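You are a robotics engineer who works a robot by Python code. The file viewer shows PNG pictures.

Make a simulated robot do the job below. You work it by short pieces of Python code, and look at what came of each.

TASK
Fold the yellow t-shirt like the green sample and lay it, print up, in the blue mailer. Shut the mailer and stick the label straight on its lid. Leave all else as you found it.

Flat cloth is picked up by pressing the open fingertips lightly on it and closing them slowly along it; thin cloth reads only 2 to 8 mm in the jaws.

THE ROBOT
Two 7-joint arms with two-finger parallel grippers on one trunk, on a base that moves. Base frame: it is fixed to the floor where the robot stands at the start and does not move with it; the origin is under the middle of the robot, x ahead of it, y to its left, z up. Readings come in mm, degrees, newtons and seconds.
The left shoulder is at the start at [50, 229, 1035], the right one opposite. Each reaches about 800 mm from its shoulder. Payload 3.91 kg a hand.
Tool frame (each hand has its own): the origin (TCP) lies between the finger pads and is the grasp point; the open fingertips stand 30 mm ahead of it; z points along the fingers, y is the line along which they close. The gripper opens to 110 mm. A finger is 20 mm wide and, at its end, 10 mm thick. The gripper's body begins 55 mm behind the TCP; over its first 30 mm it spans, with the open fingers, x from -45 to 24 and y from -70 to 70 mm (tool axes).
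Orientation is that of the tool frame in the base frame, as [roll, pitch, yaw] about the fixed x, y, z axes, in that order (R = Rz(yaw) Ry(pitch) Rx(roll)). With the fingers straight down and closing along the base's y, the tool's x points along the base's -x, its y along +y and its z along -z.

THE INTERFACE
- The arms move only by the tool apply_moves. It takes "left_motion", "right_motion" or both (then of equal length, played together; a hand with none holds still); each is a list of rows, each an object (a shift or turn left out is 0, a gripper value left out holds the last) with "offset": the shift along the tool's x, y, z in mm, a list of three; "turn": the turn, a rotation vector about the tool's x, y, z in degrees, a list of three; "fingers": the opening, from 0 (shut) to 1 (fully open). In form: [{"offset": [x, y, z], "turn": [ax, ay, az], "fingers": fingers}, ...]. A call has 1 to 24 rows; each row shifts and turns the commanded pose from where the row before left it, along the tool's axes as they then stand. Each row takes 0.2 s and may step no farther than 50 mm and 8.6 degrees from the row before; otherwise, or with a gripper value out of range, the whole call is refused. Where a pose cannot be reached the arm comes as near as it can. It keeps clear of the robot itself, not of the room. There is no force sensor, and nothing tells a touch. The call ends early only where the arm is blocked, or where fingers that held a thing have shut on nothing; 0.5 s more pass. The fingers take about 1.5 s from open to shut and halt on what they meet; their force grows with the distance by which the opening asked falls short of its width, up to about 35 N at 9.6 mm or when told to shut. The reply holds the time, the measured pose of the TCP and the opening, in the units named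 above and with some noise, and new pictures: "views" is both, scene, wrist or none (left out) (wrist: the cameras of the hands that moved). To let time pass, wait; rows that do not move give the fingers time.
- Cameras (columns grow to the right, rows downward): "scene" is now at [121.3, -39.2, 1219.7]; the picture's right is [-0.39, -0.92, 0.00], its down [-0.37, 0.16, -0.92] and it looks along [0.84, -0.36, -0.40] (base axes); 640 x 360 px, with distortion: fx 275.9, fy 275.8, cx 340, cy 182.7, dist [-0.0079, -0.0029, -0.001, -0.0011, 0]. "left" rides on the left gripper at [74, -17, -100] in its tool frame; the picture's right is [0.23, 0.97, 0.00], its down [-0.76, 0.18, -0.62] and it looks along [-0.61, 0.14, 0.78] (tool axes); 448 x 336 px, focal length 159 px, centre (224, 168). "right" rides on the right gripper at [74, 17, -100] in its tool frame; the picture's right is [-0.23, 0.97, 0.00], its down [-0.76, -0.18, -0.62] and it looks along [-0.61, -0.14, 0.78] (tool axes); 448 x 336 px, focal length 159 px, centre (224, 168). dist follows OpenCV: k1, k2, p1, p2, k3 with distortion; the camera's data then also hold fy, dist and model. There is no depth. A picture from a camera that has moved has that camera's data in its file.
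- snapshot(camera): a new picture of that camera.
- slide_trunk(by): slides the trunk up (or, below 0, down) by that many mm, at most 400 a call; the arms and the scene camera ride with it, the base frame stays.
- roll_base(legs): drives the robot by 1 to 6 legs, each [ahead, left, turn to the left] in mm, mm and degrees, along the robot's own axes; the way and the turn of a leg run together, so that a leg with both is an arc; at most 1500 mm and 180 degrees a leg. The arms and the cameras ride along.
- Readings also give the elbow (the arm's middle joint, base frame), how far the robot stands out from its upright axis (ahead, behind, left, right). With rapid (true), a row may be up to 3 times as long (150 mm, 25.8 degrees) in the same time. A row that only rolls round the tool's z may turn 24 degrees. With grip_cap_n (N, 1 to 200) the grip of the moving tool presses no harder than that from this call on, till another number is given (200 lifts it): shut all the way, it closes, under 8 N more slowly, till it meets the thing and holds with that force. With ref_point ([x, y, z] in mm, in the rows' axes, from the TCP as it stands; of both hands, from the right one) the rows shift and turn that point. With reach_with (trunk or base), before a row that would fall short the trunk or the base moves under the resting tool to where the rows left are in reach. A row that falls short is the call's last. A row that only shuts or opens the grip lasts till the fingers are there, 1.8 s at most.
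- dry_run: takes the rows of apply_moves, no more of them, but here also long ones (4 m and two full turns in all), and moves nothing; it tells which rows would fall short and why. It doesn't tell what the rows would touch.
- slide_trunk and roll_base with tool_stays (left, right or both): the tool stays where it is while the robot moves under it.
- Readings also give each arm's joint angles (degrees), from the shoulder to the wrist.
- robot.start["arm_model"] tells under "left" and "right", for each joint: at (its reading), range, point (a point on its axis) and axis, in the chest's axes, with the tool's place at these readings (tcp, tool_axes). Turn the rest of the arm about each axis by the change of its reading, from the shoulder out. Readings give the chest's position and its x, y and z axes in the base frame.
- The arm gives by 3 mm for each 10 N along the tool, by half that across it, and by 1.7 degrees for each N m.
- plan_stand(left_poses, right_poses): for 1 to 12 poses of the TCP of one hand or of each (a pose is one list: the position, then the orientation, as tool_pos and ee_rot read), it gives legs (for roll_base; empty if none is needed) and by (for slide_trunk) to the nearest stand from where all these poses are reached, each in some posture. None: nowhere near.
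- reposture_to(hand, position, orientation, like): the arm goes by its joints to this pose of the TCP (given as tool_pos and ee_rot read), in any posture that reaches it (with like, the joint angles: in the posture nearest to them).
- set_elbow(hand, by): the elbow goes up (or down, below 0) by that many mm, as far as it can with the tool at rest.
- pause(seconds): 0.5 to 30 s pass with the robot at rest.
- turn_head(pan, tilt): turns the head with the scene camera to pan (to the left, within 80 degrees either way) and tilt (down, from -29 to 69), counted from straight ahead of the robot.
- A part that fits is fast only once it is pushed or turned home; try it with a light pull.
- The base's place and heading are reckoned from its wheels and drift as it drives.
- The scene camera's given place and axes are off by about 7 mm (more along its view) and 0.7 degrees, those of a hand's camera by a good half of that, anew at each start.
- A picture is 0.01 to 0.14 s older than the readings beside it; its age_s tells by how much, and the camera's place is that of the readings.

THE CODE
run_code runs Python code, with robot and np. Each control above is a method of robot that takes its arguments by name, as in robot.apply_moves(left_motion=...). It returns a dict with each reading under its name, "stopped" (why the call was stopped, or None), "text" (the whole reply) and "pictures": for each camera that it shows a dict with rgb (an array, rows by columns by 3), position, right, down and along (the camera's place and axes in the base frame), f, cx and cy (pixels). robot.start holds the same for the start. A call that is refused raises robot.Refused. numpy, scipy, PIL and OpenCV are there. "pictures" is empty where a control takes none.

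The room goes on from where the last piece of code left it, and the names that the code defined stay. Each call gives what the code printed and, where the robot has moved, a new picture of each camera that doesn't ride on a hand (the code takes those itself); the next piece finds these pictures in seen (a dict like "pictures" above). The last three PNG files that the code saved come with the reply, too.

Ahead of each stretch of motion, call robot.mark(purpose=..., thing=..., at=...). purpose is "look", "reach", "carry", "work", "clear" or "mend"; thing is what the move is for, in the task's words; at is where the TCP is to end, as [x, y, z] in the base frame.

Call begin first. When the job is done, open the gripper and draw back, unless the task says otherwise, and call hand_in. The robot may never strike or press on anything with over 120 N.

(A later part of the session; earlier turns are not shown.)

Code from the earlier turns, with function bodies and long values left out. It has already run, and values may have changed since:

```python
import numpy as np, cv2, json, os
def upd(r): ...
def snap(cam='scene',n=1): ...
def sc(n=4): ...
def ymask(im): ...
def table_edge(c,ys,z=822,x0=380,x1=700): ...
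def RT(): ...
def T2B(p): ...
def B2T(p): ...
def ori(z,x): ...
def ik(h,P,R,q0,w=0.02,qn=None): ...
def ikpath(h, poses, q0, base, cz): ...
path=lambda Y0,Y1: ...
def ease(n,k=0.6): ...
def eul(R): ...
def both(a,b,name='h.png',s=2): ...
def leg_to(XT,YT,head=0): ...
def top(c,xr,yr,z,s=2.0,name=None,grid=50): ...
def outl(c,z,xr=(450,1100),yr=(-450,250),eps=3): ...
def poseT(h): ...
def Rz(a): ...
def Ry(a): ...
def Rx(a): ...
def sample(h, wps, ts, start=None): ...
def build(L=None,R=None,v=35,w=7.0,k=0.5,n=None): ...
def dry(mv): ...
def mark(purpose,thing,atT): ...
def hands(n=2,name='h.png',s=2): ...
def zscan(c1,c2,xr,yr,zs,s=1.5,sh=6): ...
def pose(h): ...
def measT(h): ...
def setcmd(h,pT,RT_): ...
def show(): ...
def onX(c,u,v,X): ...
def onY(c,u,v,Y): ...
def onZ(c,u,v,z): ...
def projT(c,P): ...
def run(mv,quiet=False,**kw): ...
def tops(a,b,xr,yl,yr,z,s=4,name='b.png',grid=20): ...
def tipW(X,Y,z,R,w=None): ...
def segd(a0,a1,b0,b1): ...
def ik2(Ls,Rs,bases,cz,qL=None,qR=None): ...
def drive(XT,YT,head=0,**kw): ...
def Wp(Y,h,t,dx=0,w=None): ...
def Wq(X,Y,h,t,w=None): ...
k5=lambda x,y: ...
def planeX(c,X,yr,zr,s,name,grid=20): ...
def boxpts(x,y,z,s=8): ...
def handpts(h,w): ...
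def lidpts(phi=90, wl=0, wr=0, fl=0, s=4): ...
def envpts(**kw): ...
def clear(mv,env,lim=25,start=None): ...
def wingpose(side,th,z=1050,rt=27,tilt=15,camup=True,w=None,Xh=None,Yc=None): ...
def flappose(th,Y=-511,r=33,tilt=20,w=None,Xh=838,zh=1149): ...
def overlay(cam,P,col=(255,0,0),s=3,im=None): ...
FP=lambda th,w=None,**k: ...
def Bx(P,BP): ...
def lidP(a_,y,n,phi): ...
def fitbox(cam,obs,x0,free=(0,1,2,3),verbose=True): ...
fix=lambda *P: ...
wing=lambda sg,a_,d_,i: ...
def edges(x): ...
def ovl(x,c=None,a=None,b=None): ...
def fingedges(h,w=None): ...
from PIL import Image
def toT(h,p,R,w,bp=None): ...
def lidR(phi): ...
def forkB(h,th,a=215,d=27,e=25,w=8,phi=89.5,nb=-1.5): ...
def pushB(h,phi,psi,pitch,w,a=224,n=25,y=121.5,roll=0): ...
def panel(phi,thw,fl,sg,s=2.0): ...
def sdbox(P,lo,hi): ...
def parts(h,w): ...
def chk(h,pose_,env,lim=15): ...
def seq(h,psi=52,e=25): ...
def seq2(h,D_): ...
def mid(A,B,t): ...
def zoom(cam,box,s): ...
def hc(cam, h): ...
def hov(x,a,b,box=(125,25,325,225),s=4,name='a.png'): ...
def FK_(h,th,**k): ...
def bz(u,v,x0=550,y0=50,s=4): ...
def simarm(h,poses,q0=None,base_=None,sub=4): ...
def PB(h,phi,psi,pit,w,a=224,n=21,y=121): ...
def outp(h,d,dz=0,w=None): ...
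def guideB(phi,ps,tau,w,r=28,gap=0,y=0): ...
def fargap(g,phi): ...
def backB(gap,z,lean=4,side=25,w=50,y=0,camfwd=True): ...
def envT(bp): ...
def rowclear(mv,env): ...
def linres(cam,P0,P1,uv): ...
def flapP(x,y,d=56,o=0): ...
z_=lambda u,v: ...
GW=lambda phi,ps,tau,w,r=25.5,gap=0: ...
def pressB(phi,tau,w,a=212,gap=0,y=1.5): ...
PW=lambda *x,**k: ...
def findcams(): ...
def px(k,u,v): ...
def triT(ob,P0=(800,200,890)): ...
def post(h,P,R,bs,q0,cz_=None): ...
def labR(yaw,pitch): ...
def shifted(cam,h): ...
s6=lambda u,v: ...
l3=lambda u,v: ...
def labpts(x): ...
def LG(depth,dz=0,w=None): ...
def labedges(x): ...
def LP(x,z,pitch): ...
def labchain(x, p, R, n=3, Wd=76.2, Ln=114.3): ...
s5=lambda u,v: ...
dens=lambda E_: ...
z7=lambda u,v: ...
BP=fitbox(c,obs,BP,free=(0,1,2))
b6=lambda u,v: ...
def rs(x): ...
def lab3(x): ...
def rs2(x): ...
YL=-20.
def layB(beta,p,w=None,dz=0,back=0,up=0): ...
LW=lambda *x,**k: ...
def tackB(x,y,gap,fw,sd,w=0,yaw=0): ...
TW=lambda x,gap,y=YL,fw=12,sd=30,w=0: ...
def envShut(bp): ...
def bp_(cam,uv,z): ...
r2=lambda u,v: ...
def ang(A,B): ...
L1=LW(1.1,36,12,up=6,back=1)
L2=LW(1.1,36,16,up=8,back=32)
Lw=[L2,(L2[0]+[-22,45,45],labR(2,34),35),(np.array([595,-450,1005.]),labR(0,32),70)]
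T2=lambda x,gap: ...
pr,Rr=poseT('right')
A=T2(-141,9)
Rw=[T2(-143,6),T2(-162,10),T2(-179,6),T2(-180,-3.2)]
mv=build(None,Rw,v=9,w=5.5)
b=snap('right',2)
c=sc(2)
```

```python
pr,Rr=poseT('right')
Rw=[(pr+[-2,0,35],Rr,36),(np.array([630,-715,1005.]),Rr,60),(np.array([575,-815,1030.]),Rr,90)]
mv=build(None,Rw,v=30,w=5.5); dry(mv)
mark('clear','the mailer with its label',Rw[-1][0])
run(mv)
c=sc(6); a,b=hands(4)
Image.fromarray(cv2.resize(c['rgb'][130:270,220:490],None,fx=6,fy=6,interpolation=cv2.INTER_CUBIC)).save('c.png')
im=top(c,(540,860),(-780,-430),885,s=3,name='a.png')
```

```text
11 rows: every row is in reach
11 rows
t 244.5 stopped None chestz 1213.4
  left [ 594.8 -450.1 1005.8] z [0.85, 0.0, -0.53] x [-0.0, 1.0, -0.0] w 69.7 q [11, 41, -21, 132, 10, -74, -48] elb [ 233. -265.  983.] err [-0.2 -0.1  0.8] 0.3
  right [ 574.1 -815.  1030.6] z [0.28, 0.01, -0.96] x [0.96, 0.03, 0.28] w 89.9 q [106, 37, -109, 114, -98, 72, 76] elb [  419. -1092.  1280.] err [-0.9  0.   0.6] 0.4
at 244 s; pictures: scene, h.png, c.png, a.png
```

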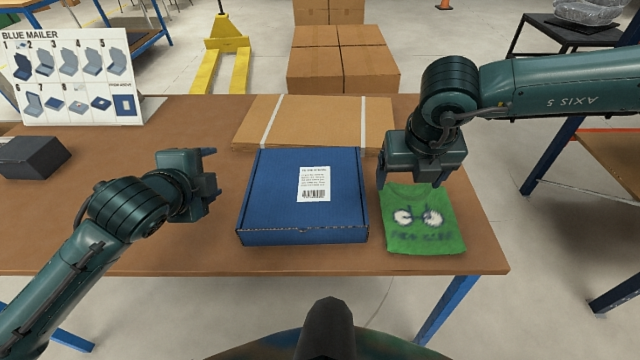

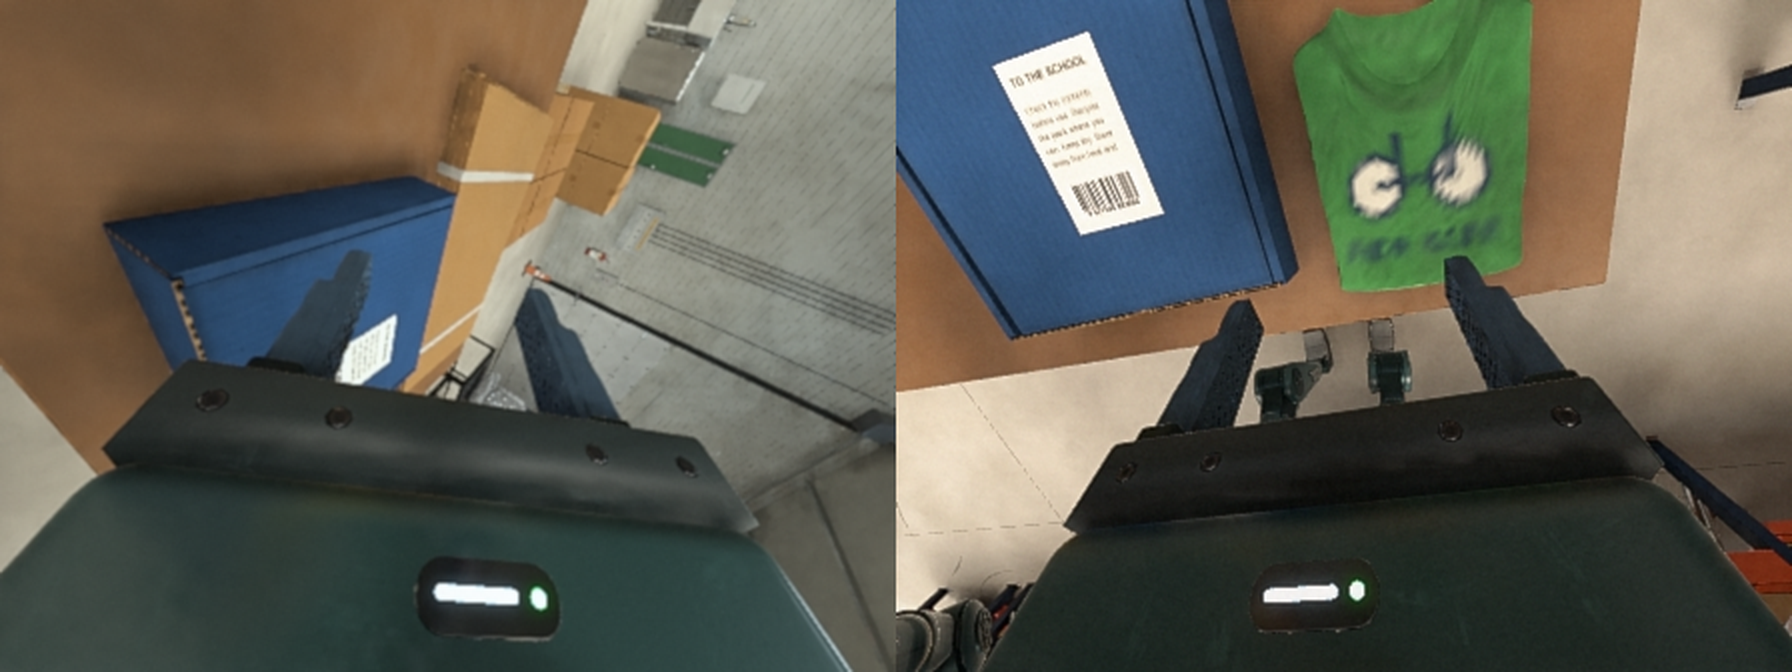

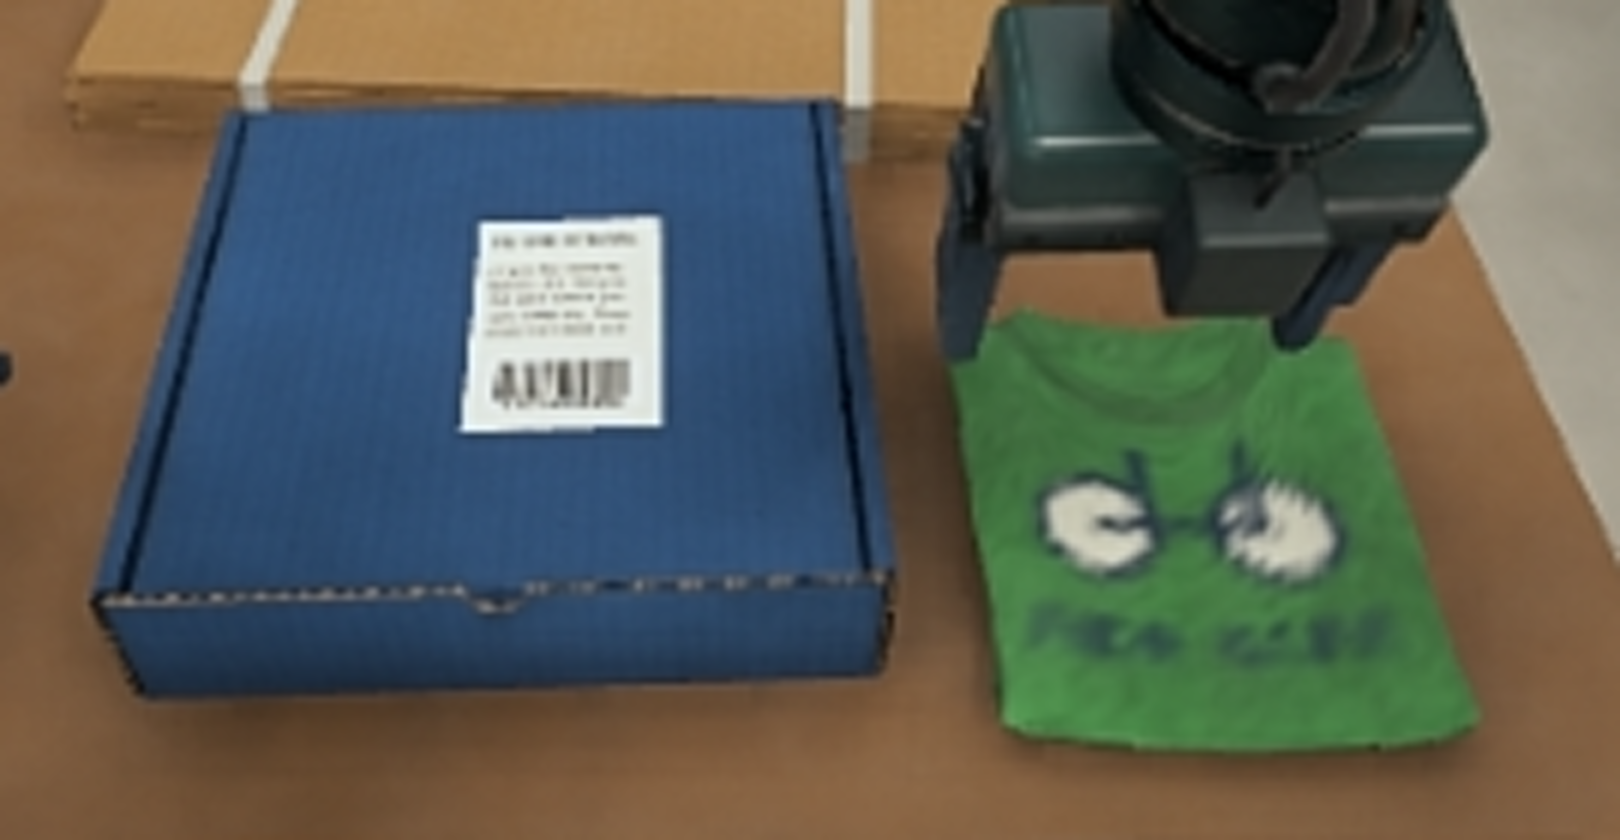

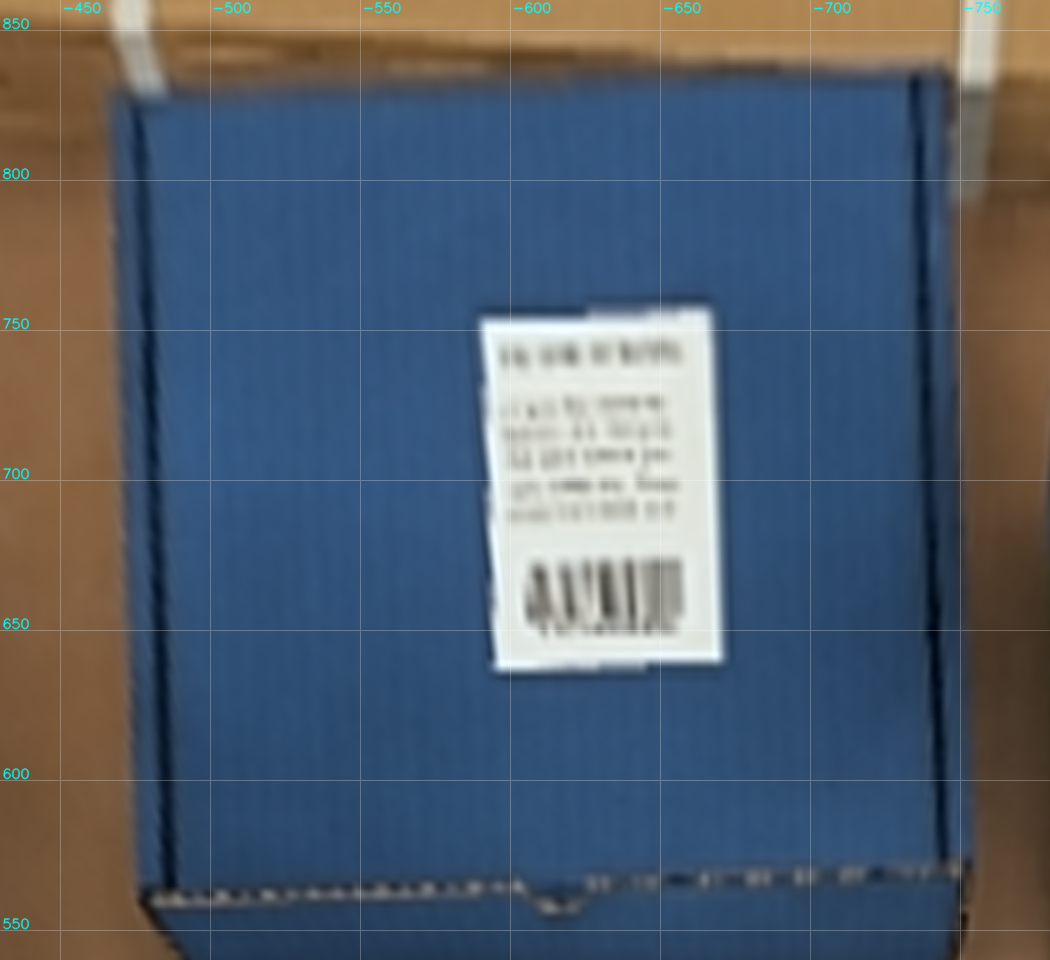

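```python
c0,b0=c,b
upd(robot.pause(seconds=4))
c=sc(6); b=snap('right',4)
d_=np.abs(c['rgb'][140:250,230:375].astype(int)-c0['rgb'][140:250,230:375].astype(int)).max(2); print('scene change: max',d_.max(),'p99',np.percentile(d_,99))
Q=[bp_(b,r2(*u),885.) for u in((993,66),(1089,31),(1164,212),(1080,235))]
print('label sides',ang(Q[3],Q[0]),ang(Q[2],Q[1]),'ends',ang(Q[1],Q[0])-90,ang(Q[2],Q[3])-90)
S=[bp_(b,r2(*u),885.) for u in((1272,282),(1184,0),(1018,334),(897,152),(1284,283),(1010,338))]
print('box sides',ang(S[0],S[1]),ang(S[2],S[3]),'front',ang(S[4],S[5])-90)
Image.fromarray(cv2.resize(c['rgb'],None,fx=2.5,fy=2.5,interpolation=cv2.INTER_CUBIC)).save('c.png')
```

```text
scene change: max 52 p99 4.0
label sides 2.5 2.71 ends 1.9899999999999949 2.6299999999999955
box sides 2.17 2.99 front 1.480000000000004
at 248 s; pictures: scene, c.png
```

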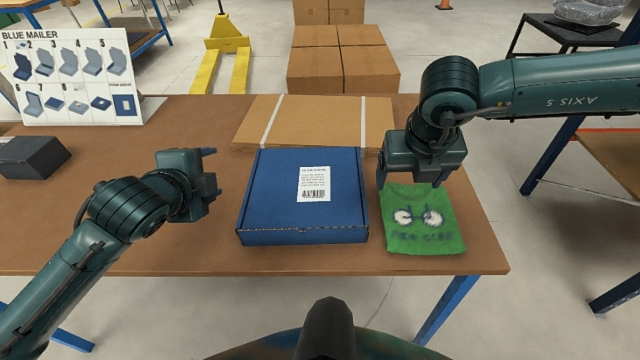

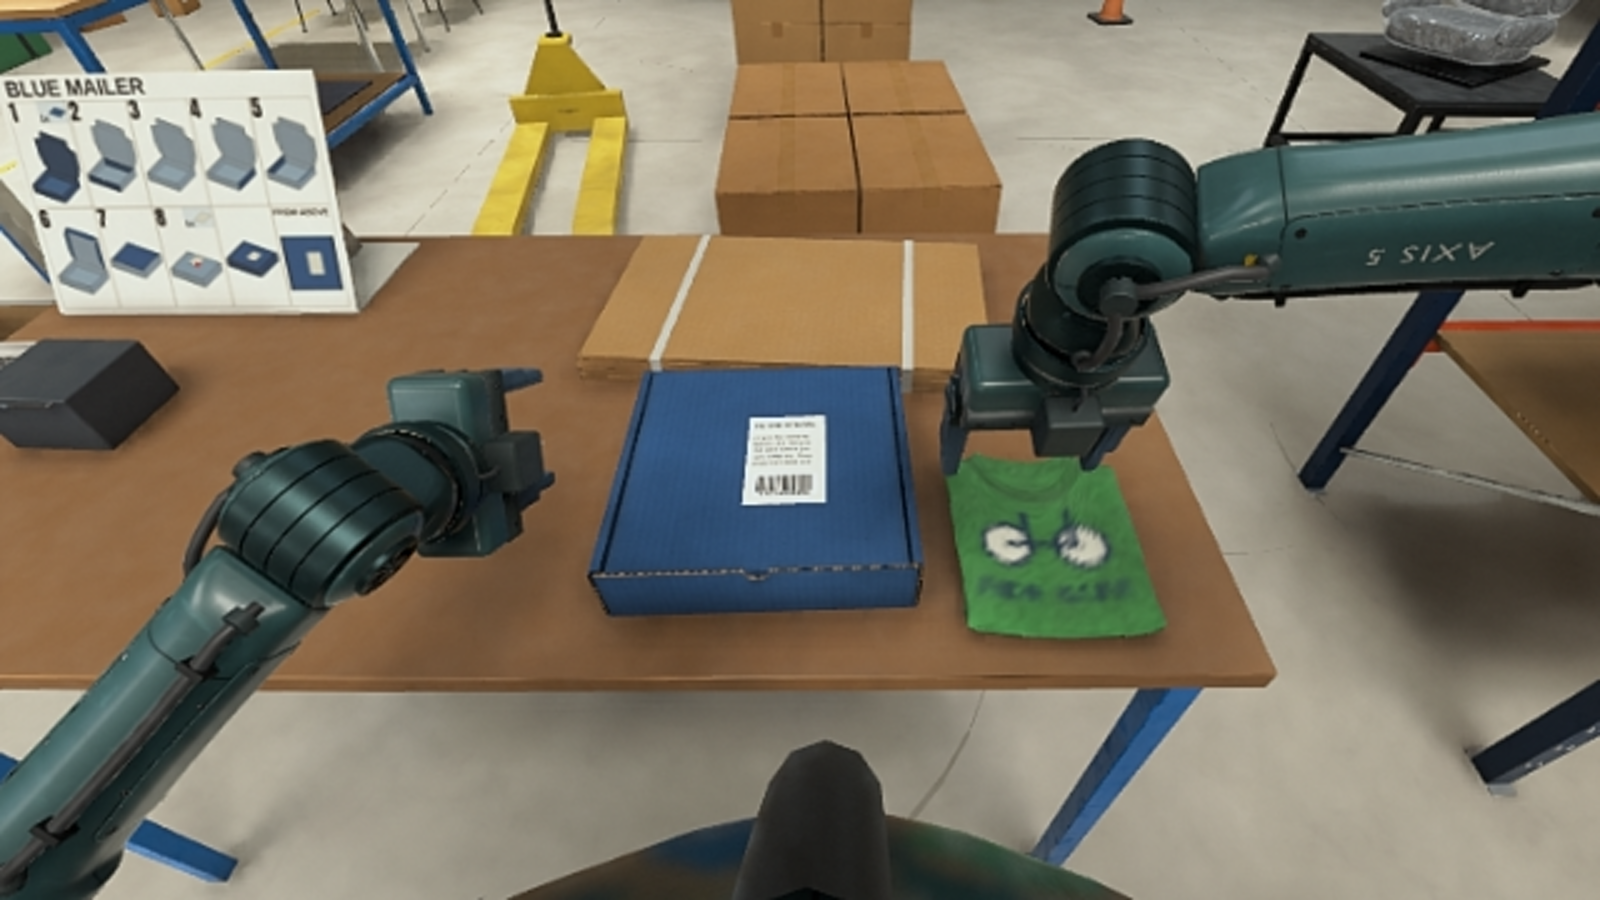

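Request:
hand_in()

```text
Handed in.
```

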